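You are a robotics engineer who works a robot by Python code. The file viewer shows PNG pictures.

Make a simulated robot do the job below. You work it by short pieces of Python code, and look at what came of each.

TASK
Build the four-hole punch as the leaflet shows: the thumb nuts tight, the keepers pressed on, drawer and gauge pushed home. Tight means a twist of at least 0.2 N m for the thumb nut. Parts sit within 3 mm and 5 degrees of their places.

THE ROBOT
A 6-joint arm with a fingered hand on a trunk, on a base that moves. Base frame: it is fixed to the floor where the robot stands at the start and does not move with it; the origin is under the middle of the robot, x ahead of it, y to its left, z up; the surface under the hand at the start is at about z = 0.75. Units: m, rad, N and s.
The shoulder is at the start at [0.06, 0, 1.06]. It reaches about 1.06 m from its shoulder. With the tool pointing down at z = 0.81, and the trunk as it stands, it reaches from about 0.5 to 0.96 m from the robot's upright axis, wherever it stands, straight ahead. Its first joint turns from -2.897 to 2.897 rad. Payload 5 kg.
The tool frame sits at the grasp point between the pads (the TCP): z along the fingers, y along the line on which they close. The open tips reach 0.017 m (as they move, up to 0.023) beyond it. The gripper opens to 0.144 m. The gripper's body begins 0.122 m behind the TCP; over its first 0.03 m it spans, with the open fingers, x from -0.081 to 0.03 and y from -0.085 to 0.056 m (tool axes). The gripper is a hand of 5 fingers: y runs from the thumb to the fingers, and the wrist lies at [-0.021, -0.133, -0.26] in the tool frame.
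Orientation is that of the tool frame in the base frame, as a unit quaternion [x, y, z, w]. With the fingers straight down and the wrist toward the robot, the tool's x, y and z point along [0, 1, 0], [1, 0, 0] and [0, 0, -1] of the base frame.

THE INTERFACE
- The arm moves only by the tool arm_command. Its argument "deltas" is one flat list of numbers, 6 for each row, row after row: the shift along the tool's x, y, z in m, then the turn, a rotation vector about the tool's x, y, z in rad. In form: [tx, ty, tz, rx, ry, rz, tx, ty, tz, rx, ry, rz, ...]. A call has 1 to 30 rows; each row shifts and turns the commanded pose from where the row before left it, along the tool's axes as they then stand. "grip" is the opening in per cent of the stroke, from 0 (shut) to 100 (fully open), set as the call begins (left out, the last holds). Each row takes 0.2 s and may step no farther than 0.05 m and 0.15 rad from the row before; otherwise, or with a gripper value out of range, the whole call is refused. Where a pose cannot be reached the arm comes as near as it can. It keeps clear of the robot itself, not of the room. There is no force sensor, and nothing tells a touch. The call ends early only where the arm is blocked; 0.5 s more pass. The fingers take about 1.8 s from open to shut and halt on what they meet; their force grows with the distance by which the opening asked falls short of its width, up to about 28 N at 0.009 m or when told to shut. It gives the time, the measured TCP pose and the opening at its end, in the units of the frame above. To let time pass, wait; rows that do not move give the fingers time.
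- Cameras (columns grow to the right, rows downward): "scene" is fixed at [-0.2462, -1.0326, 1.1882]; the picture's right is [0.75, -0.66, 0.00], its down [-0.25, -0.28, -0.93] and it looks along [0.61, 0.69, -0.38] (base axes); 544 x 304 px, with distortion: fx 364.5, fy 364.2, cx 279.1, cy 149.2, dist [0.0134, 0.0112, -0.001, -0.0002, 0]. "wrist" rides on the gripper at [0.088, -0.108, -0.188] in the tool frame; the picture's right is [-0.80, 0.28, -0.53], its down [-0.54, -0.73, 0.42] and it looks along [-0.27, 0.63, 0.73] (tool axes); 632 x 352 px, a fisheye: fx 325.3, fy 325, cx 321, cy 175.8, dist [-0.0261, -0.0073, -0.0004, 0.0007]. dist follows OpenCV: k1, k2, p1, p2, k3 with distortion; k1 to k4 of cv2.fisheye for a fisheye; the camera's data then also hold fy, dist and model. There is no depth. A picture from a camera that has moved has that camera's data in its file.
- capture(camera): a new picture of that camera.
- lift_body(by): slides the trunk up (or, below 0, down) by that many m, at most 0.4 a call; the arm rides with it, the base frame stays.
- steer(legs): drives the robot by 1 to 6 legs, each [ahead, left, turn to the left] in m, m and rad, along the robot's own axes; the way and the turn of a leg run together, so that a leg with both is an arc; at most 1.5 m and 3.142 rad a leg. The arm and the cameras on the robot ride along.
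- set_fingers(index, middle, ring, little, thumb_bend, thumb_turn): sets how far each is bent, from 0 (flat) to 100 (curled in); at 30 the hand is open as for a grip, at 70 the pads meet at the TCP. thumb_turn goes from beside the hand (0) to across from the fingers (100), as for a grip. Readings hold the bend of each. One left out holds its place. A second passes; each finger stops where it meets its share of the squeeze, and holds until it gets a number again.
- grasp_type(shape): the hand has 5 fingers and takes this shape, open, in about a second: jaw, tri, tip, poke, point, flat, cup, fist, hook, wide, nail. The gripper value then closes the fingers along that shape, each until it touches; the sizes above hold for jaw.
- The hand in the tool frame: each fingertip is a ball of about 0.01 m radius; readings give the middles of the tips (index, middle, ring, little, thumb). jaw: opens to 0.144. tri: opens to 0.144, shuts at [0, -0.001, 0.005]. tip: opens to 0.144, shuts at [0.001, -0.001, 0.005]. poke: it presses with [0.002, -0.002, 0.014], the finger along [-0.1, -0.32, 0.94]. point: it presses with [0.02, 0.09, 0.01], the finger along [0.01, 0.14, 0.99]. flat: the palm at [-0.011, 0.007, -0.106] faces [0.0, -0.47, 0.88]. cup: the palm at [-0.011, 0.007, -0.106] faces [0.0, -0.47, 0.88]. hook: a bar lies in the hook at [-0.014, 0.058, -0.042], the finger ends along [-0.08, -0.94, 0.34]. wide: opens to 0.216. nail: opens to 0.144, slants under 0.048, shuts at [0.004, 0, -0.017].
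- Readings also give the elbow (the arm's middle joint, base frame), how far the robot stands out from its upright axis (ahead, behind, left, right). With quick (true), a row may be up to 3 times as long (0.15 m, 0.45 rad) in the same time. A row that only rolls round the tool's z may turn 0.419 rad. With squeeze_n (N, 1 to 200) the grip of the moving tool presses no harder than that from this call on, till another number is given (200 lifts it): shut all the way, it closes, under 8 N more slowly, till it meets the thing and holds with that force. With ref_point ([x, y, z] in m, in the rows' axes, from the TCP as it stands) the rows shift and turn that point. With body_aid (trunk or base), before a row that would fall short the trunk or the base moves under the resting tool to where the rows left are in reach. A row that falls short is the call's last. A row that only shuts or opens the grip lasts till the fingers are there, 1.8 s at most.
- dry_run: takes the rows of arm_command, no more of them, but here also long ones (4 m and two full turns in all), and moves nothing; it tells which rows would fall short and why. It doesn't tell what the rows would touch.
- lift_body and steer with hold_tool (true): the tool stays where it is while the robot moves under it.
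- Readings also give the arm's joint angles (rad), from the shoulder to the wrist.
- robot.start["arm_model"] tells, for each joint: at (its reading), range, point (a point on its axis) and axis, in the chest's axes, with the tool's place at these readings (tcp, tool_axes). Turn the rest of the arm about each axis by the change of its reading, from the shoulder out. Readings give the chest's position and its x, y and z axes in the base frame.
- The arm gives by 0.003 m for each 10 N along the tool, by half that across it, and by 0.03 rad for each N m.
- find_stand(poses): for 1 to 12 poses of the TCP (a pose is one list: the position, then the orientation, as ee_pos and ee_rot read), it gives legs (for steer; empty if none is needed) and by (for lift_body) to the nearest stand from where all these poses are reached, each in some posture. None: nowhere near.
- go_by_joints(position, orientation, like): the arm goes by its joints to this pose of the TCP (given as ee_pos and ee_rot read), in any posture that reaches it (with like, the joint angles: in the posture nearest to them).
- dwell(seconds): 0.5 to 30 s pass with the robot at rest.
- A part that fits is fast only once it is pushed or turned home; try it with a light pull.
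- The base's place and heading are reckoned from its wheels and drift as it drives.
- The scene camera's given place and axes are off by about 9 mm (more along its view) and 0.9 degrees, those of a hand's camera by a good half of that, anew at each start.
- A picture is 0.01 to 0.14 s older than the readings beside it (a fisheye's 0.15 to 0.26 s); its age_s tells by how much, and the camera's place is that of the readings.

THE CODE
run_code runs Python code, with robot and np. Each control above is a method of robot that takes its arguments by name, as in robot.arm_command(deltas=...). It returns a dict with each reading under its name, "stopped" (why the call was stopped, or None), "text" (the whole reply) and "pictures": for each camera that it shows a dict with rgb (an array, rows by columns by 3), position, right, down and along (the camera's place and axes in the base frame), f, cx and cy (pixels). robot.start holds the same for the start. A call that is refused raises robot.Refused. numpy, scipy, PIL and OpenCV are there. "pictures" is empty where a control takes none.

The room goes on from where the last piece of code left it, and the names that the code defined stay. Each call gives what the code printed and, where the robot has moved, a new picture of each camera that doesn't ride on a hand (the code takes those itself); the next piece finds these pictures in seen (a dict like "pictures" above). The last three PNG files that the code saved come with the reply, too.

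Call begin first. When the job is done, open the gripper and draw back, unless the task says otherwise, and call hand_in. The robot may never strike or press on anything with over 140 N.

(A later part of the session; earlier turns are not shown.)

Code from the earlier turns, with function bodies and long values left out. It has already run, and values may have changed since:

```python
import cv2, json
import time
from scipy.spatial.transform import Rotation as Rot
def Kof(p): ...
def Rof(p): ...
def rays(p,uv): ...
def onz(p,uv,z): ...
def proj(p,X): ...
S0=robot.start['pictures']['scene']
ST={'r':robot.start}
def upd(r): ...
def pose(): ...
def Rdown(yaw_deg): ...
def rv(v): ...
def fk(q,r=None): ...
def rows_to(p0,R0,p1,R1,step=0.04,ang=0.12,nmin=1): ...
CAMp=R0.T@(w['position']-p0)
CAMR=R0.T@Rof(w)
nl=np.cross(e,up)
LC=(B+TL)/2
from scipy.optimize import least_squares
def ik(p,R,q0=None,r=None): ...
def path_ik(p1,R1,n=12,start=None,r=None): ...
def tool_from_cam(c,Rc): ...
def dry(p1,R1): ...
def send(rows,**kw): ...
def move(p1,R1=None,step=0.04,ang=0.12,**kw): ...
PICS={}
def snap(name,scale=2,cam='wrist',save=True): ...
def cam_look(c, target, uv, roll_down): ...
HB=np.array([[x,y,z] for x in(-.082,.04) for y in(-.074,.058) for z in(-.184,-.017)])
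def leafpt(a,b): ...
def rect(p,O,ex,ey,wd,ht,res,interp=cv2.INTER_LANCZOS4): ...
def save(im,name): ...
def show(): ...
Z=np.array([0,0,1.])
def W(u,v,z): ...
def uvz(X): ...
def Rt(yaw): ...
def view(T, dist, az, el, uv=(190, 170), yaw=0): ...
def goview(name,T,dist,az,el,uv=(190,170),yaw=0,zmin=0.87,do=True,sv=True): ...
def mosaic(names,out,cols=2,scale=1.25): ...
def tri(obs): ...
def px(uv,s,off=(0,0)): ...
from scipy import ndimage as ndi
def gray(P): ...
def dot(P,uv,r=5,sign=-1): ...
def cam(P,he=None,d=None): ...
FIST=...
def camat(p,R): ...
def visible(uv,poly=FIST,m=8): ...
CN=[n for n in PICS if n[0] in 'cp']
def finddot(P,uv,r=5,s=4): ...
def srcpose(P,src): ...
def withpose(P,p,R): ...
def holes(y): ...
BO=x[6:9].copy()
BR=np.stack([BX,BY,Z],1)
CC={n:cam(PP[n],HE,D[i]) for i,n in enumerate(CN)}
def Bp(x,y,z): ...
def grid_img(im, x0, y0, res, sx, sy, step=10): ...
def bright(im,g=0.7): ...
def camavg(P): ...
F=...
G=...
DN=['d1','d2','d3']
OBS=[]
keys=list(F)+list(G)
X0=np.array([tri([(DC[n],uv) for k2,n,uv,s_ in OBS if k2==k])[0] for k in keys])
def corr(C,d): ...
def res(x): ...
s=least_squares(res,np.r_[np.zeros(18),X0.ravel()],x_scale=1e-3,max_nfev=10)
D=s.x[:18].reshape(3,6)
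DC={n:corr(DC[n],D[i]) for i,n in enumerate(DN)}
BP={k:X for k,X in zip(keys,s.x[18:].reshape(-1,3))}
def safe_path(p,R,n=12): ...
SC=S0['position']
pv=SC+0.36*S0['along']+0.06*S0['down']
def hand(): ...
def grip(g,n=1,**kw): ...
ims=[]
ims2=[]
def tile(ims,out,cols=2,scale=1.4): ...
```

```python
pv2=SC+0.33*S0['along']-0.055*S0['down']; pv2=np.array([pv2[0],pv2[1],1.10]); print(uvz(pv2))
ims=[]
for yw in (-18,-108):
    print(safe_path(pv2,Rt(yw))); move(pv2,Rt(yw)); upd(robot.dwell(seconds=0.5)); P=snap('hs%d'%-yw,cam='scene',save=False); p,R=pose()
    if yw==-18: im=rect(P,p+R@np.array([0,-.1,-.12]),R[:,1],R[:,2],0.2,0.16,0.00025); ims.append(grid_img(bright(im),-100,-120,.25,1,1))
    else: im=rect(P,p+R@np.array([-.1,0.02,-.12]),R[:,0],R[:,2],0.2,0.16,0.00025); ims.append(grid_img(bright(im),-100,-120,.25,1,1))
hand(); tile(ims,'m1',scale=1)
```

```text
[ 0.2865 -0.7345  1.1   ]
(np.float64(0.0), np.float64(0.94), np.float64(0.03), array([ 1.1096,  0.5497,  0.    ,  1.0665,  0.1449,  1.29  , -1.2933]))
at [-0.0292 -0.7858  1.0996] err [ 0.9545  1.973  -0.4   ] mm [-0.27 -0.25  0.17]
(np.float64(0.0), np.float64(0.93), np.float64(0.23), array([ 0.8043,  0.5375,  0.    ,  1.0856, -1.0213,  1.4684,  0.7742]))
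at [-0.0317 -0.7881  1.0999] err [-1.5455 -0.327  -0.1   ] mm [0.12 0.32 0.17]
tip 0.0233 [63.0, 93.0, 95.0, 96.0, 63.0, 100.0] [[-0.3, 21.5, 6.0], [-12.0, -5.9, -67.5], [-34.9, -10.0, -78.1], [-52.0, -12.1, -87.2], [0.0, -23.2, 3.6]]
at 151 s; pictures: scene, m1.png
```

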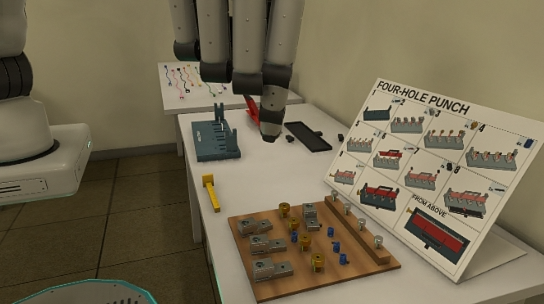

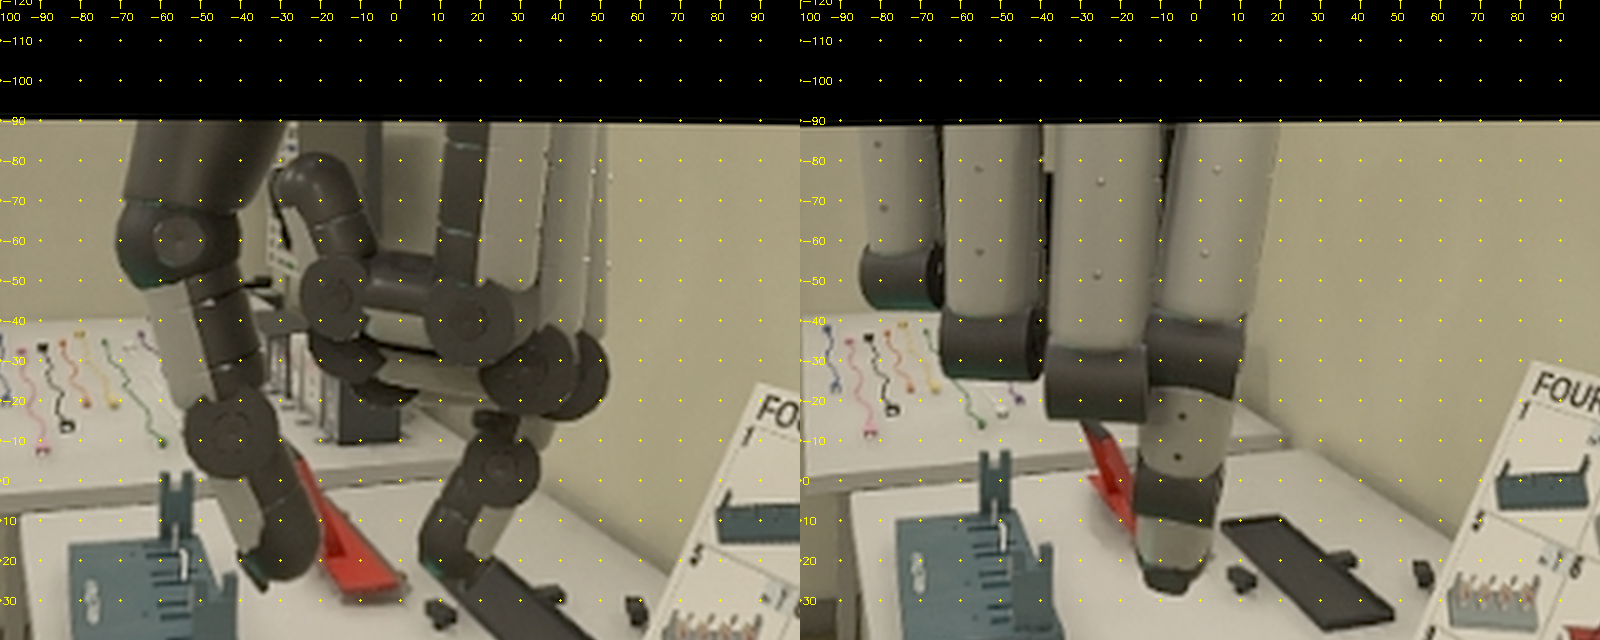

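```python
class M:
    def __init__(s): s.P=[];s.T=[];s.occ=[];s.tag=[]
    def seg(s,a,b,n,tag='',m=0.0):
        a=np.array(a,float);b=np.array(b,float); t=m+(1-2*m)*(np.arange(n)+.5)/n
        s.P.append(a+t[:,None]*(b-a)); s.T.append(np.tile((b-a)/max(np.linalg.norm(b-a),1e-9),(n,1))); s.tag+=[tag]*n
    def circ(s,c,r,n,tag='',ax=2):
        a=np.arange(n)*2*np.pi/n; i,j=[(1,2),(2,0),(0,1)][ax]; P=np.zeros((n,3));T=np.zeros((n,3))
        P[:,i]=r*np.cos(a);P[:,j]=r*np.sin(a);T[:,i]=-np.sin(a);T[:,j]=np.cos(a); s.P.append(P+c); s.T.append(T); s.tag+=[tag]*n
    def box(s,lo,hi,n=(6,6,4),tag='',edges=True,skip=()):
        lo=np.array(lo,float);hi=np.array(hi,float); s.occ.append(('b',lo,hi))
        if not edges: return
        for ax in range(3):
            o=[k for k in range(3) if k!=ax]
            for a in(0,1):
                for b in(0,1):
                    if (ax,a,b) in skip or n[ax]==0: continue
                    p=lo.copy(); p[o[0]]=(lo,hi)[a][o[0]]; p[o[1]]=(lo,hi)[b][o[1]]; q=p.copy(); q[ax]=hi[ax]; s.seg(p,q,n[ax],tag,0.05)
    def cyl(s,c,r,z0,z1,eye,n=24,ns=5,tag='',top=True,bot=True,ax=2):
        c=np.array(c,float); e_=np.eye(3)[ax]; c=c-e_*c[ax]; s.occ.append(('c',c,r,z0,z1,ax))
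        if top: s.circ(c+e_*z1,r,n,tag+'t',ax)
        if bot: s.circ(c+e_*z0,r,n,tag+'b',ax)
        if ns:
            d=eye-c; d=d-e_*d[ax]; L=np.linalg.norm(d); d=d/L; t=np.cross(e_,d); ca=min(r/L,1); sa=np.sqrt(1-ca*ca)
            for sg in(1,-1): o=c+r*(ca*d+sg*sa*t); s.seg(o+e_*z0,o+e_*z1,ns,tag+'s',0.08)
    def done(s): s.P=np.vstack(s.P); s.T=np.vstack(s.T); s.tag=np.array(s.tag); return s
def occluded(P,eye,occ,eps=0.15):
    d=eye-P; hit=np.zeros(len(P),bool); d=np.where(np.abs(d)<1e-9,1e-9,d)
    for o in occ:
        if o[0]=='b':
            t1=(o[1]+eps-P)/d; t2=(o[2]-eps-P)/d; tn=np.minimum(t1,t2).max(1); tf=np.maximum(t1,t2).min(1); hit|=(tf>tn)&(tf>0)&(tn<1)
        else:
            _,c,r,z0,z1,ax=o; ij=[k for k in range(3) if k!=ax]; q=(P-c)[:,ij]; dd=d[:,ij]; a=(dd**2).sum(1); b=(q*dd).sum(1); cc=(q**2).sum(1)-(r-eps)**2; di=b*b-a*cc
            sq=np.sqrt(np.maximum(di,0)); ta=(-b-sq)/a; tb=(-b+sq)/a; t1=(z0+eps-P[:,ax])/d[:,ax]; t2=(z1-eps-P[:,ax])/d[:,ax]
            tn=np.maximum(ta,np.minimum(t1,t2)); tf=np.minimum(tb,np.maximum(t1,t2)); hit|=(di>0)&(tf>tn)&(tf>0)&(tn<1)
    return hit
def fimg(C):
    return C['rgb'].astype(np.float32)
def search(img,uv,nn,R=3.0,sig=None):
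    s=np.arange(-R-1.5,R+1.51,.25); tt=np.c_[-nn[:,1],nn[:,0]]
    prof=0
    for k in(-1,0,1):
        X=(uv[:,None,:]+s[None,:,None]*nn[:,None,:]+0.8*k*tt[:,None,:]).astype(np.float32)
        prof=prof+cv2.remap(img,X[...,0],X[...,1],cv2.INTER_CUBIC)/3
    g=np.linalg.norm(ndi.gaussian_filter1d(prof,2.0,axis=1,order=1),axis=2)*4/np.sqrt(3)
    loc=(g[:,1:-1]>=g[:,:-2])&(g[:,1:-1]>g[:,2:])&(np.abs(s[1:-1])<=R)
    sc=np.where(loc,np.minimum(g[:,1:-1],25)*np.exp(-.5*(s[1:-1]/(sig or R*.7))**2),0); i=sc.argmax(1)+1; k=np.arange(len(uv))
    a,b,c=g[k,i-1],g[k,i],g[k,i+1]; off=s[i]+.25*.5*(a-c)/np.minimum(a-2*b+c,-1e-6)
    return off,np.where(sc.max(1)>0,b,0)
def inmask(uv,poly,m=3):
    ok=(uv[:,0]>5)&(uv[:,0]<626)&(uv[:,1]>5)&(uv[:,1]<346)&(np.hypot(uv[:,0]-321,uv[:,1]-176)<318)
    if poly is not None:
        for pl in (poly if isinstance(poly,list) else [poly]):
            ok&=np.array([cv2.pointPolygonTest(pl,(float(a),float(b)),True)<-m for a,b in uv])
    return ok
def fit(views,x0,prior,Rs=(4,2.5,1.5,1.2),gmin=3.0,spx=0.35,extra=None,verbose=True):
    # views: list of functions x -> (camera, [(origin, rot, modelfn(eye_mm))...], mask) ; prior(x)-> residuals
    x=np.array(x0,float)
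    def world(v,x):
        C,objs,mask=v(x); out=[]
        for O,R,fn in objs:
            eye=R.T@(C['position']-O)*1000; m=fn(eye); out.append((O,R,m,eye))
        return C,out,mask
    for Rr in Rs:
        data=[]
        for v in views:
            C,out,mask=world(v,x); Pw=np.vstack([O+m.P@R.T/1000 for O,R,m,eye in out]); Tw=np.vstack([m.T@R.T for O,R,m,eye in out])
            vis=np.ones(len(Pw),bool)
            for O,R,m,eye in out: vis&=~occluded((Pw-O)@R*1000,eye,m.occ)
            uv=proj(C,Pw); t=proj(C,Pw+Tw*1e-4)-uv; L=np.linalg.norm(t,axis=1); t/=np.maximum(L,1e-9)[:,None]; nn=np.c_[-t[:,1],t[:,0]]
            vis&=(L>0.2*np.median(L))&((Pw-C['position'])@C['along']>0.02)
            if C['model']=='fisheye': vis&=inmask(uv,mask)
            else: vis&=inmask(uv+[49,24],None)&(uv[:,0]<538)&(uv[:,1]<298)&(uv[:,0]>5)&(uv[:,1]>5)
            if callable(getattr(v,'hide',None)): vis&=~v.hide(C,Pw,uv)
            idx=np.where(vis)[0]
            if len(idx)==0: data.append((idx,np.zeros((0,2)),np.zeros((0,2)),np.zeros(0))); continue
            off,g=search(fimg(C),uv[idx],nn[idx],Rr); ok=g>gmin; idx=idx[ok]
            data.append((idx,uv[idx]+off[ok,None]*nn[idx],nn[idx],np.sqrt(np.minimum(g[ok]/15,1))))
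        def raw(x,j):
            C,out,mask=world(views[j],x); idx,q,nn,w_=data[j]
            if len(idx)==0: return np.zeros(0)
            Pw=np.vstack([O+m.P@R.T/1000 for O,R,m,eye in out])[idx]; return ((proj(C,Pw)-q)*nn).sum(1)
        for it in range(3):
            r=[raw(x,j) for j in range(len(views))]; sc=max(0.45,Rr*.3)
            wts=[d[3]/spx/np.sqrt(1+(ri/sc)**2) /np.sqrt(1+(ri/sc/2)**2) for d,ri in zip(data,r)]
            J=[]; pr=prior(x); Jp=np.zeros((len(pr),len(x))); Jv=[np.zeros((len(ri),len(x))) for ri in r]
            for k in range(len(x)):
                xx=x.copy(); xx[k]+=0.01; Jp[:,k]=(prior(xx)-pr)/.01
                for j,v in enumerate(views):
                    if getattr(v,'dep',None) is None or k in v.dep: Jv[j][:,k]=(raw(xx,j)-r[j])/.01
            Aa=np.vstack([Jj*w_[:,None] for Jj,w_ in zip(Jv,wts)]+[Jp]); b=np.concatenate([ri*w_ for ri,w_ in zip(r,wts)]+[pr])
            Hh=Aa.T@Aa+1e-6*np.eye(len(x)); dx=-np.linalg.solve(Hh,Aa.T@b); x=x+dx
            if np.abs(dx).max()<0.02: break
    r=[raw(x,j) for j in range(len(views))]; sd=np.sqrt(np.diag(np.linalg.inv(Hh)))
    if verbose: print('fit n',[len(a) for a in r][:8],'med|r|',[round(float(np.median(np.abs(a))),2) if len(a) else None for a in r][:8])
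    fit.last=(views,x,data,world,r); return x,sd
def draw(j=0,scale=6,pad=12,box=None,g=0.8,pts=True):
    views,x,data,world,r=fit.last; C,out,mask=world(views[j],x)
    return overlay(C,out,scale,pad,box,g,data[j][1] if pts else None)
def overlay(C,out,scale=6,pad=12,box=None,g=0.8,found=None):
    Pw=np.vstack([O+m.P@R.T/1000 for O,R,m,eye in out]); Tw=np.vstack([m.T@R.T for O,R,m,eye in out]); vis=np.ones(len(Pw),bool)
    for O,R,m,eye in out: vis&=~occluded((Pw-O)@R*1000,eye,m.occ)
    uv=proj(C,Pw[vis]); t=proj(C,Pw[vis]+Tw[vis]*1e-4)-uv; t/=np.maximum(np.linalg.norm(t,axis=1),1e-9)[:,None]
    h,w_=C['rgb'].shape[:2]
    if box is None: box=(max(int(uv[:,0].min()-pad),0),max(int(uv[:,1].min()-pad),0),min(int(uv[:,0].max()+pad),w_),min(int(uv[:,1].max()+pad),h))
    x0,y0,x1,y1=box; im=bright(cv2.resize(C['rgb'][y0:y1,x0:x1],None,fx=scale,fy=scale,interpolation=cv2.INTER_CUBIC),g).copy()
    f=lambda a:tuple(int(round(b*16)) for b in((a-[x0,y0]+.5)*scale-.5))
    for a,b in zip(uv,t): cv2.line(im,f(a-b*.5),f(a+b*.5),(0,255,0),1,cv2.LINE_AA,4)
    if found is not None:
        for a in found: cv2.circle(im,f(a),14,(255,0,255),-1,cv2.LINE_AA,4)
    return im
def mk(C,objs): return [(O,R,fn(R.T@(C['position']-O)*1000),R.T@(C['position']-O)*1000) for O,R,fn in objs]
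BD=dict(x0=-60,x1=70,yl=165,h=26,ux0=29,ux1=61,uy0=148,uy1=160,uh=62,sx0=39,sx1=51,sz=48,sx=40,sr=3,sh=26)
def base_model(d,eye,studs=(0,1,2,3),holes_=(0,1,2,3),upr=True,dense=1):
    m=M(); m.box((d['x0'],-d['yl'],-d['h']),(d['x1'],d['yl'],0),(12*dense,30*dense,0),'base',skip=[(1,0,0),(0,0,0),(0,1,0),(1,1,0)])
    for i,y in enumerate((120.55,40.18,-40.18,-120.55)):
        if i in holes_: m.circ((0,y,0),3.0,12,'hole')
        if i in studs: m.cyl((d['sx'],y,0),d['sr'],0,d['sh'],eye,10,4,'stud',bot=False)
    for s_ in((1,-1) if upr else()):
        ya,yb=sorted((s_*d['uy0'],s_*d['uy1']))
        m.box((d['ux0'],ya,0),(d['ux1'],yb,d['sz']),edges=False)
        m.box((d['ux0'],ya,0),(d['sx0'],yb,d['uh']),edges=False); m.box((d['sx1'],ya,0),(d['ux1'],yb,d['uh']),edges=False)
        for y in(ya,yb):
            for xx in(d['ux0'],d['ux1']): m.seg((xx,y,0),(xx,y,d['uh']),8,'up',.05)
            for xx in(d['sx0'],d['sx1']): m.seg((xx,y,d['sz']),(xx,y,d['uh']),3,'up',.1)
            m.seg((d['ux0'],y,d['uh']),(d['sx0'],y,d['uh']),2,'up',.1); m.seg((d['sx1'],y,d['uh']),(d['ux1'],y,d['uh']),2,'up',.1); m.seg((d['sx0'],y,d['sz']),(d['sx1'],y,d['sz']),2,'up',.1)
            m.seg((d['ux0'],y,0),(d['ux1'],y,0),4,'up',.1)
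        for xx,zz in((d['ux0'],d['uh']),(d['sx0'],d['uh']),(d['sx1'],d['uh']),(d['ux1'],d['uh'])): m.seg((xx,ya,zz),(xx,yb,zz),2,'up',.1)
    return m.done()
ims=[overlay(CC[n],mk(CC[n],[(BO,BR,lambda e_:base_model(BD,e_))]),3,g=.6) for n in('p3','p5')]
save(ims[0],'m1');save(ims[1],'m2')
```

```text
at 151 s; pictures: m1.png, m2.png
```

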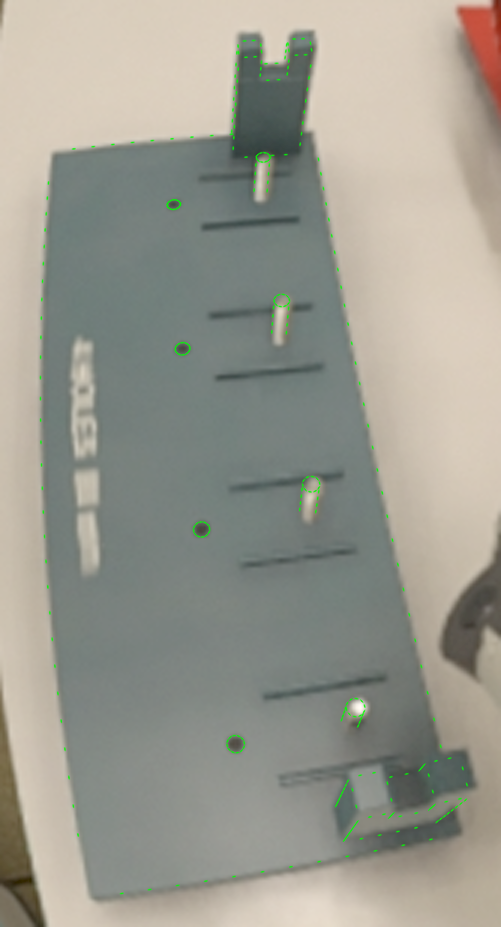

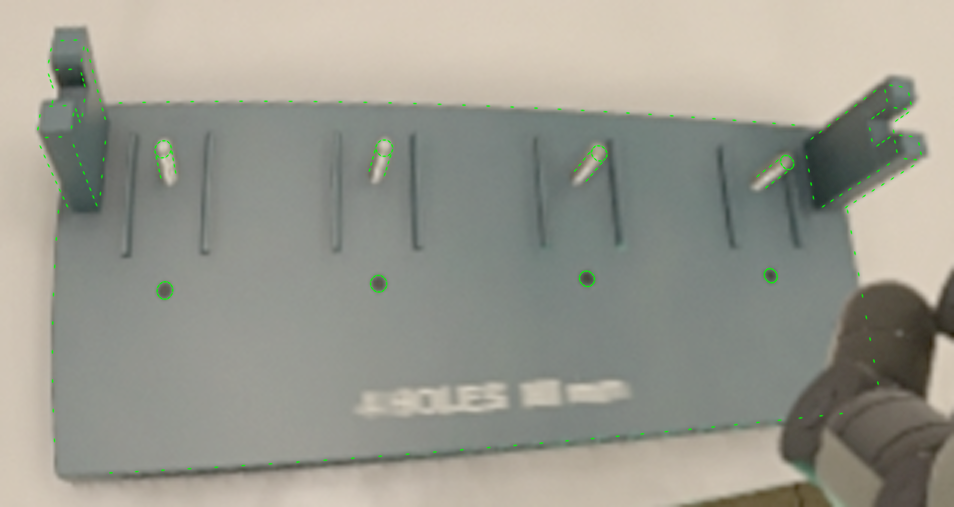

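```python
BD.update(uh=67,uy1=158,sz=53,ux0=29,ux1=62,sx0=40,sx1=51,sx=41,sh=27)
bk=list(BD); VN=[n for n in CN if np.linalg.norm(CC[n]['position']-BO)<0.40][:13]
def dcorr(C,d): return corr(C,np.r_[d[:3]/1000,np.radians(d[3:6])])
def mkview(j,n):
    def v(x):
        d=dict(zip(bk,x)); return dcorr(CC[n],x[len(bk)+6*j:]),[(BO,BR,lambda e_:base_model(d,e_))],FIST
    v.dep=set(range(len(bk)))|set(range(len(bk)+6*j,len(bk)+6*j+6)); return v
x0=np.r_[[BD[k] for k in bk],np.zeros(6*len(VN))]
t0=time.time()
x,sd=fit([mkview(j,n) for j,n in enumerate(VN)],x0,lambda x:np.r_[(x[:len(bk)]-x0[:len(bk)])/5,x[len(bk):]/np.tile([.5,.5,.5,.08,.08,.08],len(VN))],Rs=(3,2,1.3))
print(time.time()-t0,{k:(round(a,2),round(b,2)) for k,a,b in zip(bk,x,sd)}); print(x[len(bk):].reshape(-1,6).round(2))
BD.update(dict(zip(bk,x)))
save(draw(VN.index('p3'),4,g=.6),'m1'); save(draw(VN.index('p5'),4,g=.6),'m2')
```

```text
fit n [224, 295, 235, 290, 227, 283, 301, 291] med|r| [0.18, 0.22, 0.13, 0.25, 0.18, 0.21, 0.2, 0.25]
9.567269802093506 {'x0': (np.float64(-60.21), np.float64(0.04)), 'x1': (np.float64(69.97), np.float64(0.04)), 'yl': (np.float64(165.38), np.float64(0.05)), 'h': (np.float64(26.0), np.float64(5.0)), 'ux0': (np.float64(28.44), np.float64(0.05)), 'ux1': (np.float64(61.83), np.float64(0.06)), 'uy0': (np.float64(146.88), np.float64(0.05)), 'uy1': (np.float64(158.39), np.float64(0.05)), 'uh': (np.float64(68.35), np.float64(0.09)), 'sx0': (np.float64(39.07), np.float64(0.08)), 'sx1': (np.float64(51.13), np.float64(0.08)), 'sz': (np.float64(49.32), np.float64(0.15)), 'sx': (np.float64(40.87), np.float64(0.04)), 'sr': (np.float64(2.16), np.float64(0.02)), 'sh': (np.float64(26.55), np.float64(0.1))}
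[[ 0.11  0.03 -0.15 -0.01 -0.    0.01]
 [-0.13  0.16  0.46  0.02 -0.03 -0.02]
 [-0.28 -0.04  0.17  0.07  0.04 -0.05]
 [-0.15  0.18  0.54 -0.01 -0.02 -0.05]
 [-0.19  0.2   0.2  -0.02  0.04 -0.05]
 [-0.16  0.1   0.38 -0.02 -0.02  0.02]
 [ 0.14  0.28  0.53 -0.05  0.07  0.02]
 [ 0.32  0.21 -0.14 -0.11  0.08 -0.04]
 [ 0.05  0.07 -0.27 -0.11  0.03 -0.01]
 [ 0.15  0.22  0.38 -0.09  0.02 -0.02]
 [-0.13  0.2   0.54 -0.01 -0.05 -0.03]
 [ 0.16  0.12  0.03  0.   -0.07  0.01]
 [ 0.03 -0.15  0.09  0.02 -0.11  0.02]]
at 151 s; pictures: m1.png, m2.png
```

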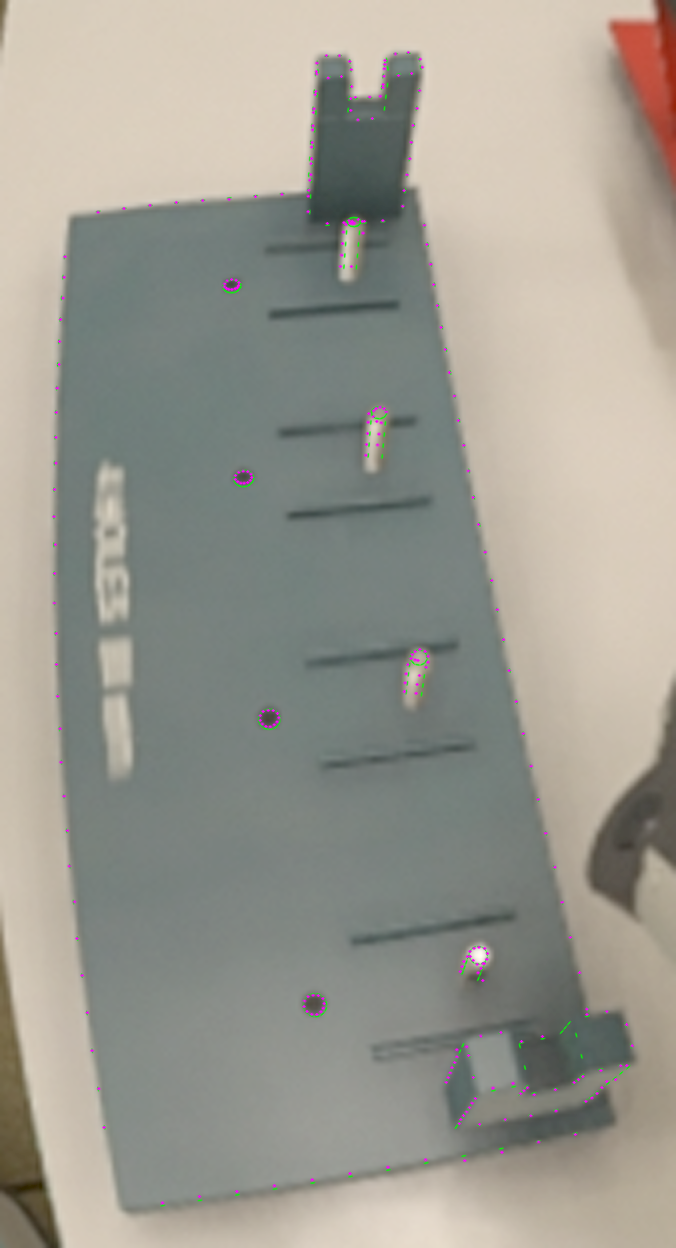

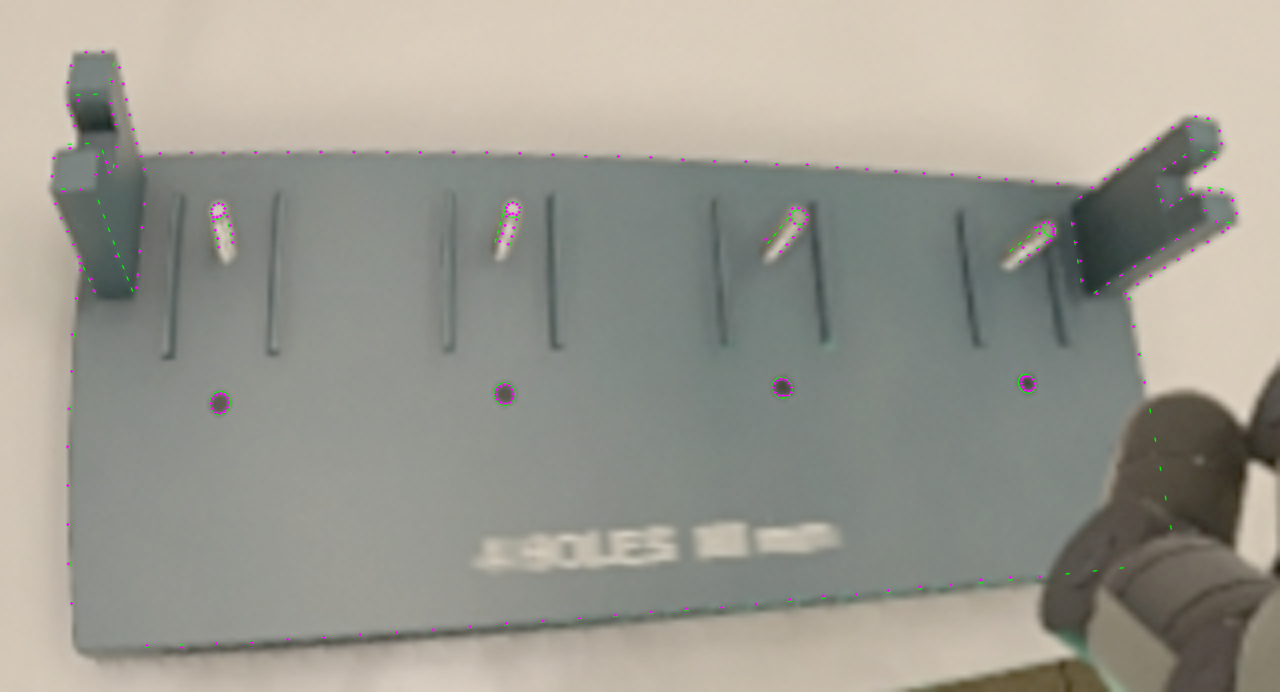

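```python
HD=dict(b0=-11.,b1=22.,t1=56.,w=13.,ht=14.,hb=28.5,hx=41.5,rh=3.2,rc=7.0,gap=4.)
def head_model(d,eye,dense=1,m=None,off=(0,0,0),holes=True,bottom=True):
    own=m is None; m=m or M(); o=np.array(off,float); k=dense
    w_=d['w']; m.box(o+(d['b0'],-w_,d['gap']),o+(d['b1'],w_,d['hb']),edges=False); m.box(o+(d['b1']-1,-w_,0),o+(d['t1'],w_,d['ht']),edges=False)
    S=lambda a,b,n:m.seg(o+a,o+b,n*k,'head',.06)
    for y in(-w_,w_):
        S((d['b0'],y,d['hb']),(d['b1'],y,d['hb']),7); S((d['b1'],y,d['ht']),(d['t1'],y,d['ht']),7)
        S((d['b0'],y,d['gap']),(d['b0'],y,d['hb']),4); S((d['b1'],y,d['ht']),(d['b1'],y,d['hb']),3); S((d['t1'],y,0),(d['t1'],y,d['ht']),3)
        if bottom: S((d['b1'],y,0),(d['t1'],y,0),6)
    for xx,zz in((d['b0'],d['hb']),(d['b1'],d['hb']),(d['t1'],d['ht']))+(((d['t1'],0),) if bottom else()): S((xx,-w_,zz),(xx,w_,zz),6)
    if holes: m.circ(o+(d['hx'],0,d['ht']),d['rh'],12,'hh'); m.circ(o+(0,0,d['hb']),d['rc'],16,'hc')
    return m.done() if own else m
def Rz(deg): return rv(Z*np.radians(deg))
for n in('hand_tri30',): DC[n]=camavg(PICS[n])
DN=['d1','d2','d3']
ZB=0.758
hk=list(HD); hp0=[]
for k in 'ABCD':
    d=BP[k+'_t']-BP[k+'_b']; hp0+=[*(BP[k+'_t'][:2]-0.0415*d[:2]/np.linalg.norm(d[:2]))*1000,np.degrees(np.arctan2(d[1],d[0]))]
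nh=len(hk)
def mkview(j,n):
    def v(x):
        d=dict(zip(hk,x)); hp=x[nh:nh+12].reshape(4,3)
        return dcorr(DC[n],x[nh+13+6*j:]),[(np.r_[a[:2],x[nh+12]]/1000,Rz(a[2]),lambda e_:head_model(d,e_)) for a in hp],FIST
    v.dep=set(range(nh+13))|set(range(nh+13+6*j,nh+19+6*j)); return v
x0=np.r_[[HD[k] for k in hk],hp0,758,np.zeros(18)]
x,sd=fit([mkview(j,n) for j,n in enumerate(DN)],x0,lambda x:np.r_[(x[:nh+13]-x0[:nh+13])/3,x[nh+13:]/np.tile([.3,.3,.3,.05,.05,.05],3)],Rs=(3,2,1.3))
print({k:(round(float(a),2),round(float(b),2)) for k,a,b in zip(hk,x,sd)},x[nh:nh+13],x[nh+13:].round(2))
HD.update(dict(zip(hk,x))); HP=x[nh:nh+12].reshape(4,3).copy(); ZB=x[nh+12]/1000
for j in range(3): save(draw(j,6,g=.8),'m%d'%j)
```

```text
fit n [349, 361, 369] med|r| [0.11, 0.16, 0.12]
{'b0': (-11.65, 0.07), 'b1': (21.8, 0.09), 't1': (56.25, 0.14), 'w': (12.94, 0.04), 'ht': (11.22, 0.16), 'hb': (26.17, 0.19), 'hx': (41.48, 0.12), 'rh': (3.48, 0.03), 'rc': (7.77, 0.04), 'gap': (4.0, 3.0)} [ 119.3118 -531.741   -14.5814  101.5458 -589.9921  -30.6214   61.9687 -649.1039  -25.6921  262.496  -575.0518 -126.8447  760.3133] [ 0.16 -0.13 -0.03 -0.01  0.03  0.06 -0.06  0.1   0.05  0.01  0.03 -0.04 -0.09  0.03 -0.04  0.03 -0.03 -0.02]
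at 151 s; pictures: m0.png, m1.png, m2.png
```

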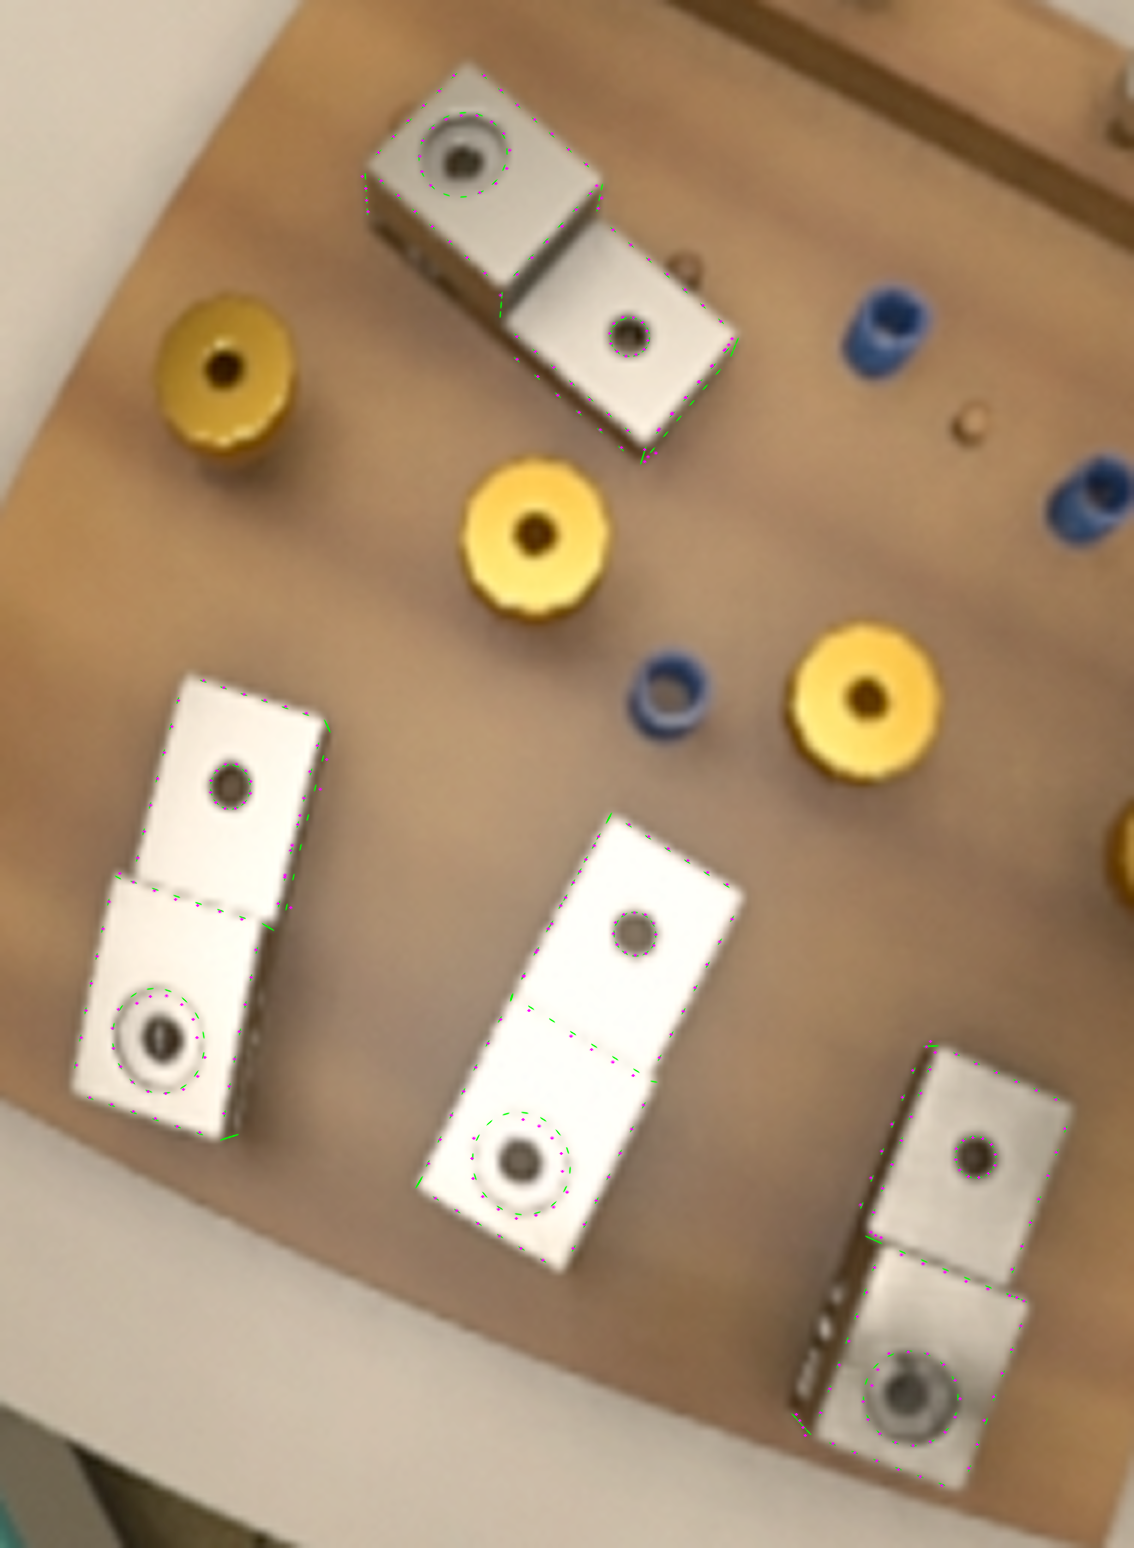

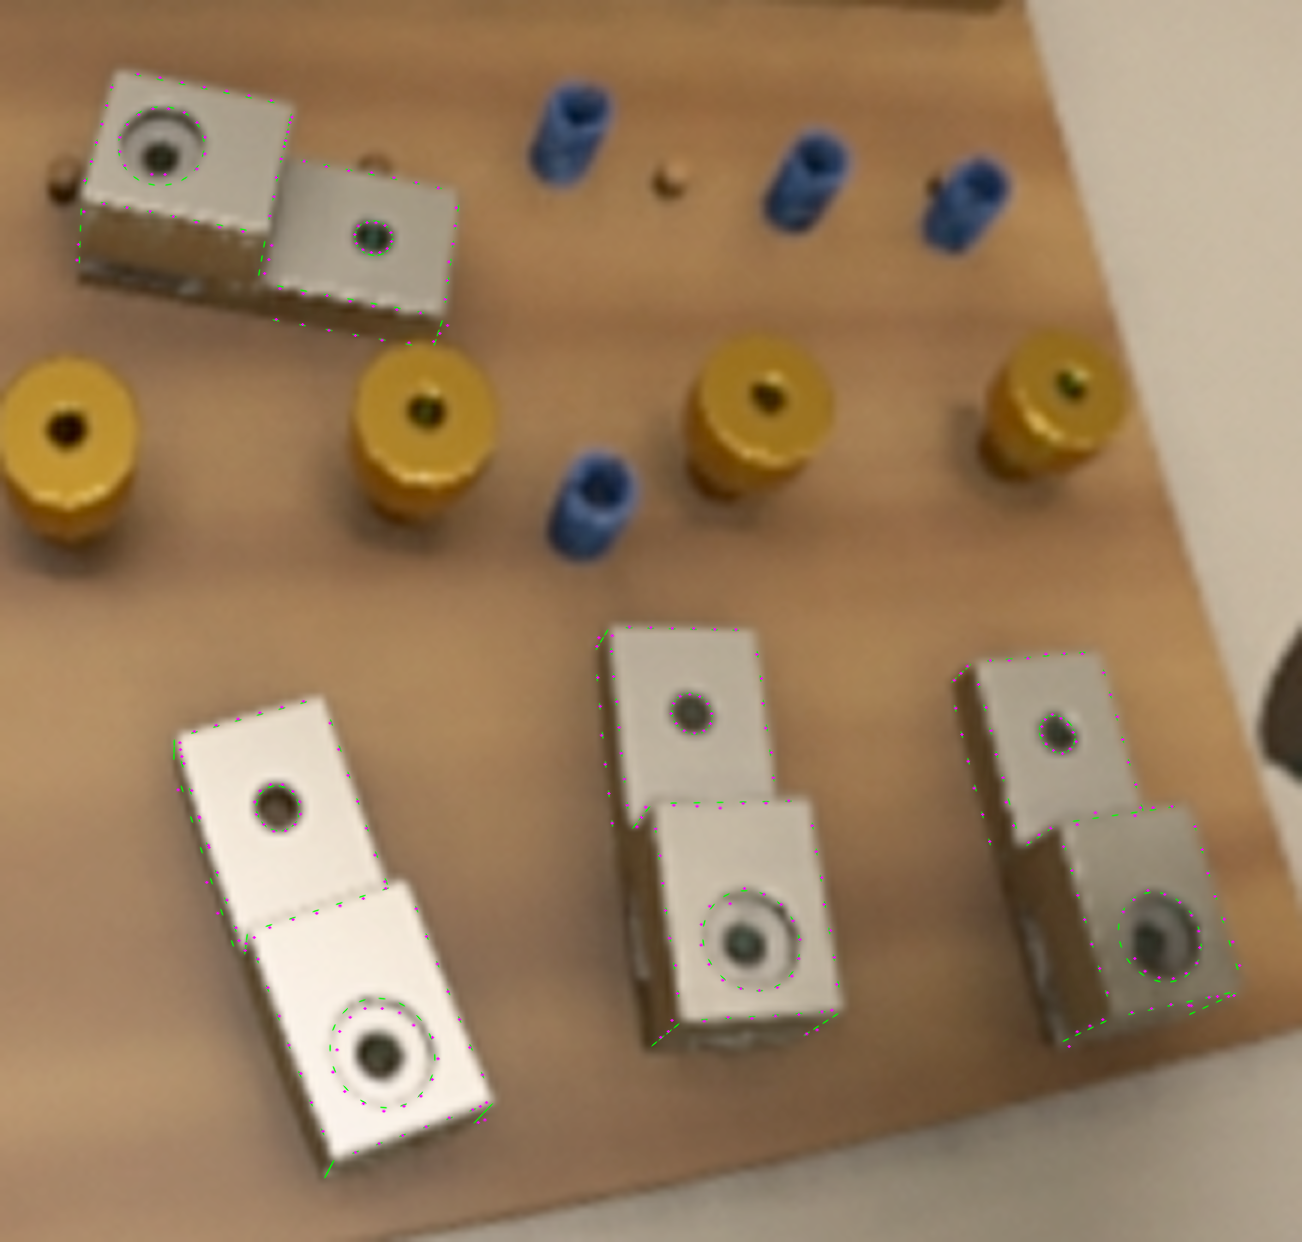

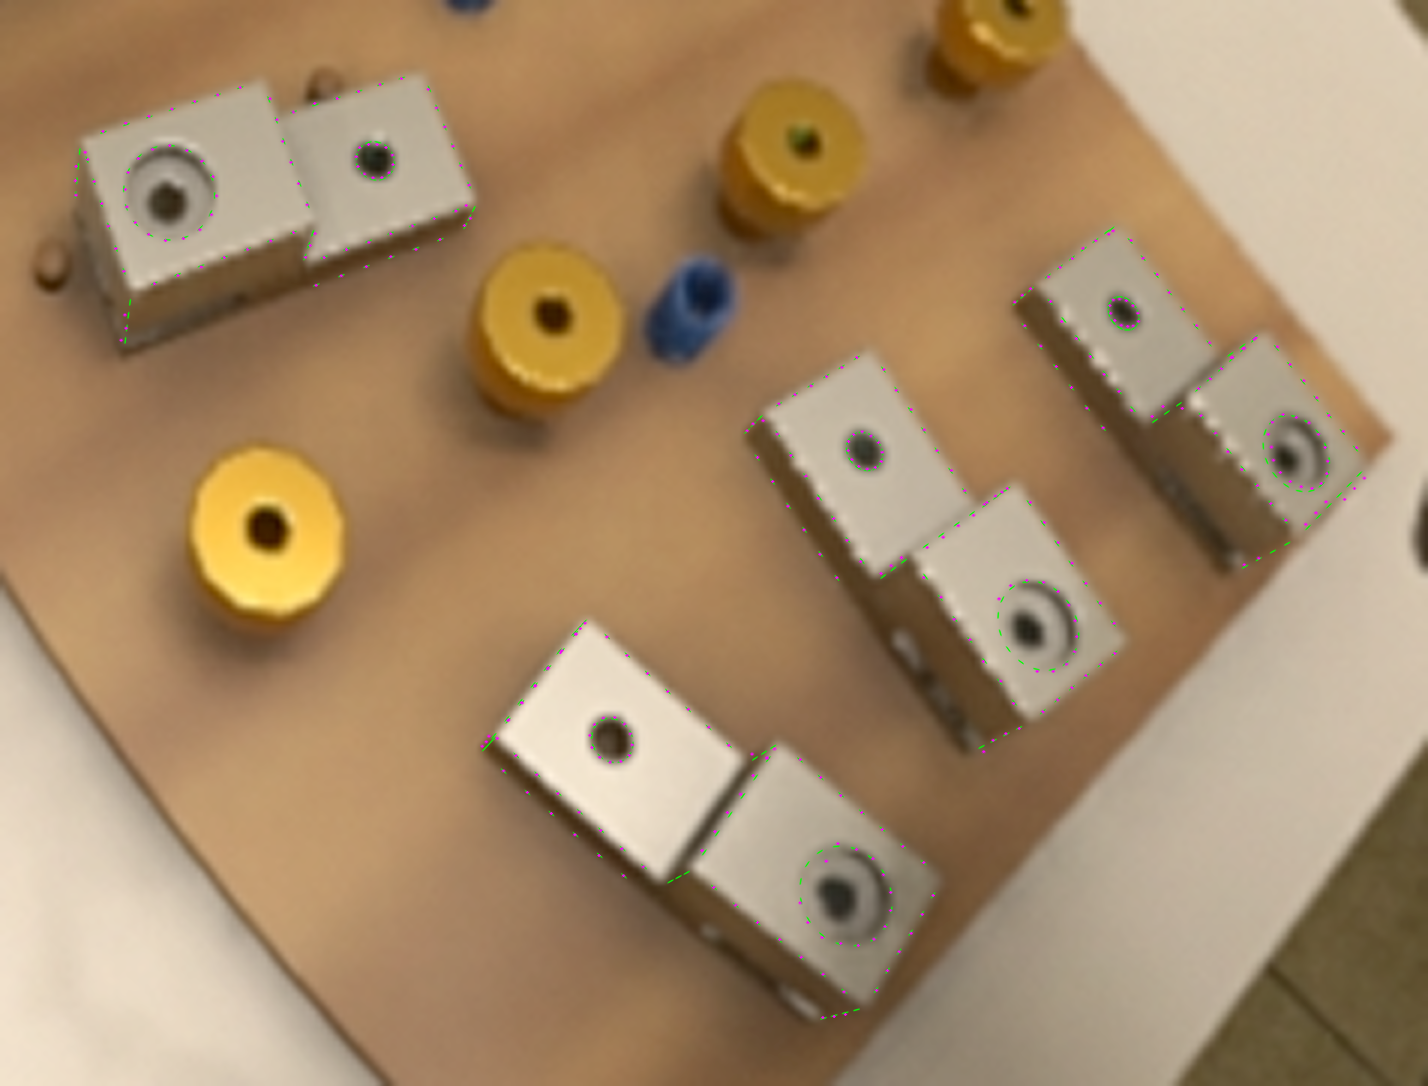

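```python
upd(robot.grasp_type(shape='tri')); grip(26); hand()
def head_pose(k): return np.r_[HP[k,:2]/1000,ZB],Rz(HP[k,2])
O,Rh=head_pose(0); Rg=Rdown(HP[0,2]-90); pg=O+Rh@np.array([.006,0,.017+.0055])-Rg@np.array([0,-.0008,0])
mid=W(0.32,-0.5,0.98); print(safe_path(mid,Rg)); move(mid,Rg); print(safe_path(pg+Z*.05,Rg)); move(pg+Z*0.06,Rg)
upd(robot.dwell(seconds=0.5)); P=snap('t0'); print(ST['r']['text'])
```

```text
tri 0.036 [59.0, 60.0, 95.0, 96.0, 60.0, 100.0] [[11.9, 28.7, 6.1], [-12.7, 27.9, 5.1], [-34.7, -10.4, -78.5], [-51.9, -12.0, -87.7], [0.3, -29.6, 5.3]]
(np.float64(0.0), np.float64(0.91), np.float64(0.11), array([ 0.5025,  0.1282,  0.    ,  1.9489, -0.9838,  0.9101,  1.1382]))
at [ 0.0971 -0.5914  0.9792] err [ 3.0153 -5.2703 -0.8   ] mm [-0.01 -0.11 -0.24]
(np.float64(0.0), np.float64(0.73), np.float64(0.06), array([ 0.3749,  0.3268,  0.    ,  2.1208, -1.2723,  0.7296,  1.7375]))
at [ 0.125  -0.5343  0.8455] err [ 0.0829 -0.2743  2.6867] mm [-0.13 -0.1  -0.24]
t: 158.6
ee_pos: [0.1247, -0.5339, 0.8457]
ee_rot: [0.992, -0.126, 0.001, 0.001]
gripper_width: 0.0354
shape: tri
bend: [59.0, 60.0, 95.0, 96.0, 61.0, 100.0]
fingertips: [[0.0119, 0.0287, 0.0061], [-0.0127, 0.0279, 0.0051], [-0.0347, -0.0104, -0.0785], [-0.0519, -0.012, -0.0877], [0.0003, -0.0296, 0.0053]]
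joint angles: [0.382, 0.295, 0.0, 2.122, -1.239, 0.74, 1.682]
elbow: [-0.0772, -0.1856, 1.3877]
trunk travel left (down, up): [-0.469, 0.121]
robot x, y, heading: [-0.2282, -0.0572, -0.415]
stands out: [0.597, 0.319, 0.319, 0.379]
chest position: [-0.2292, -0.0613, 1.061]
chest axes: [[0.9164, -0.4002, -0.0008], [0.4002, 0.9164, 0.0002], [0.0006, -0.0005, 1.0]]
at 159 s; pictures: scene, t0.png
```

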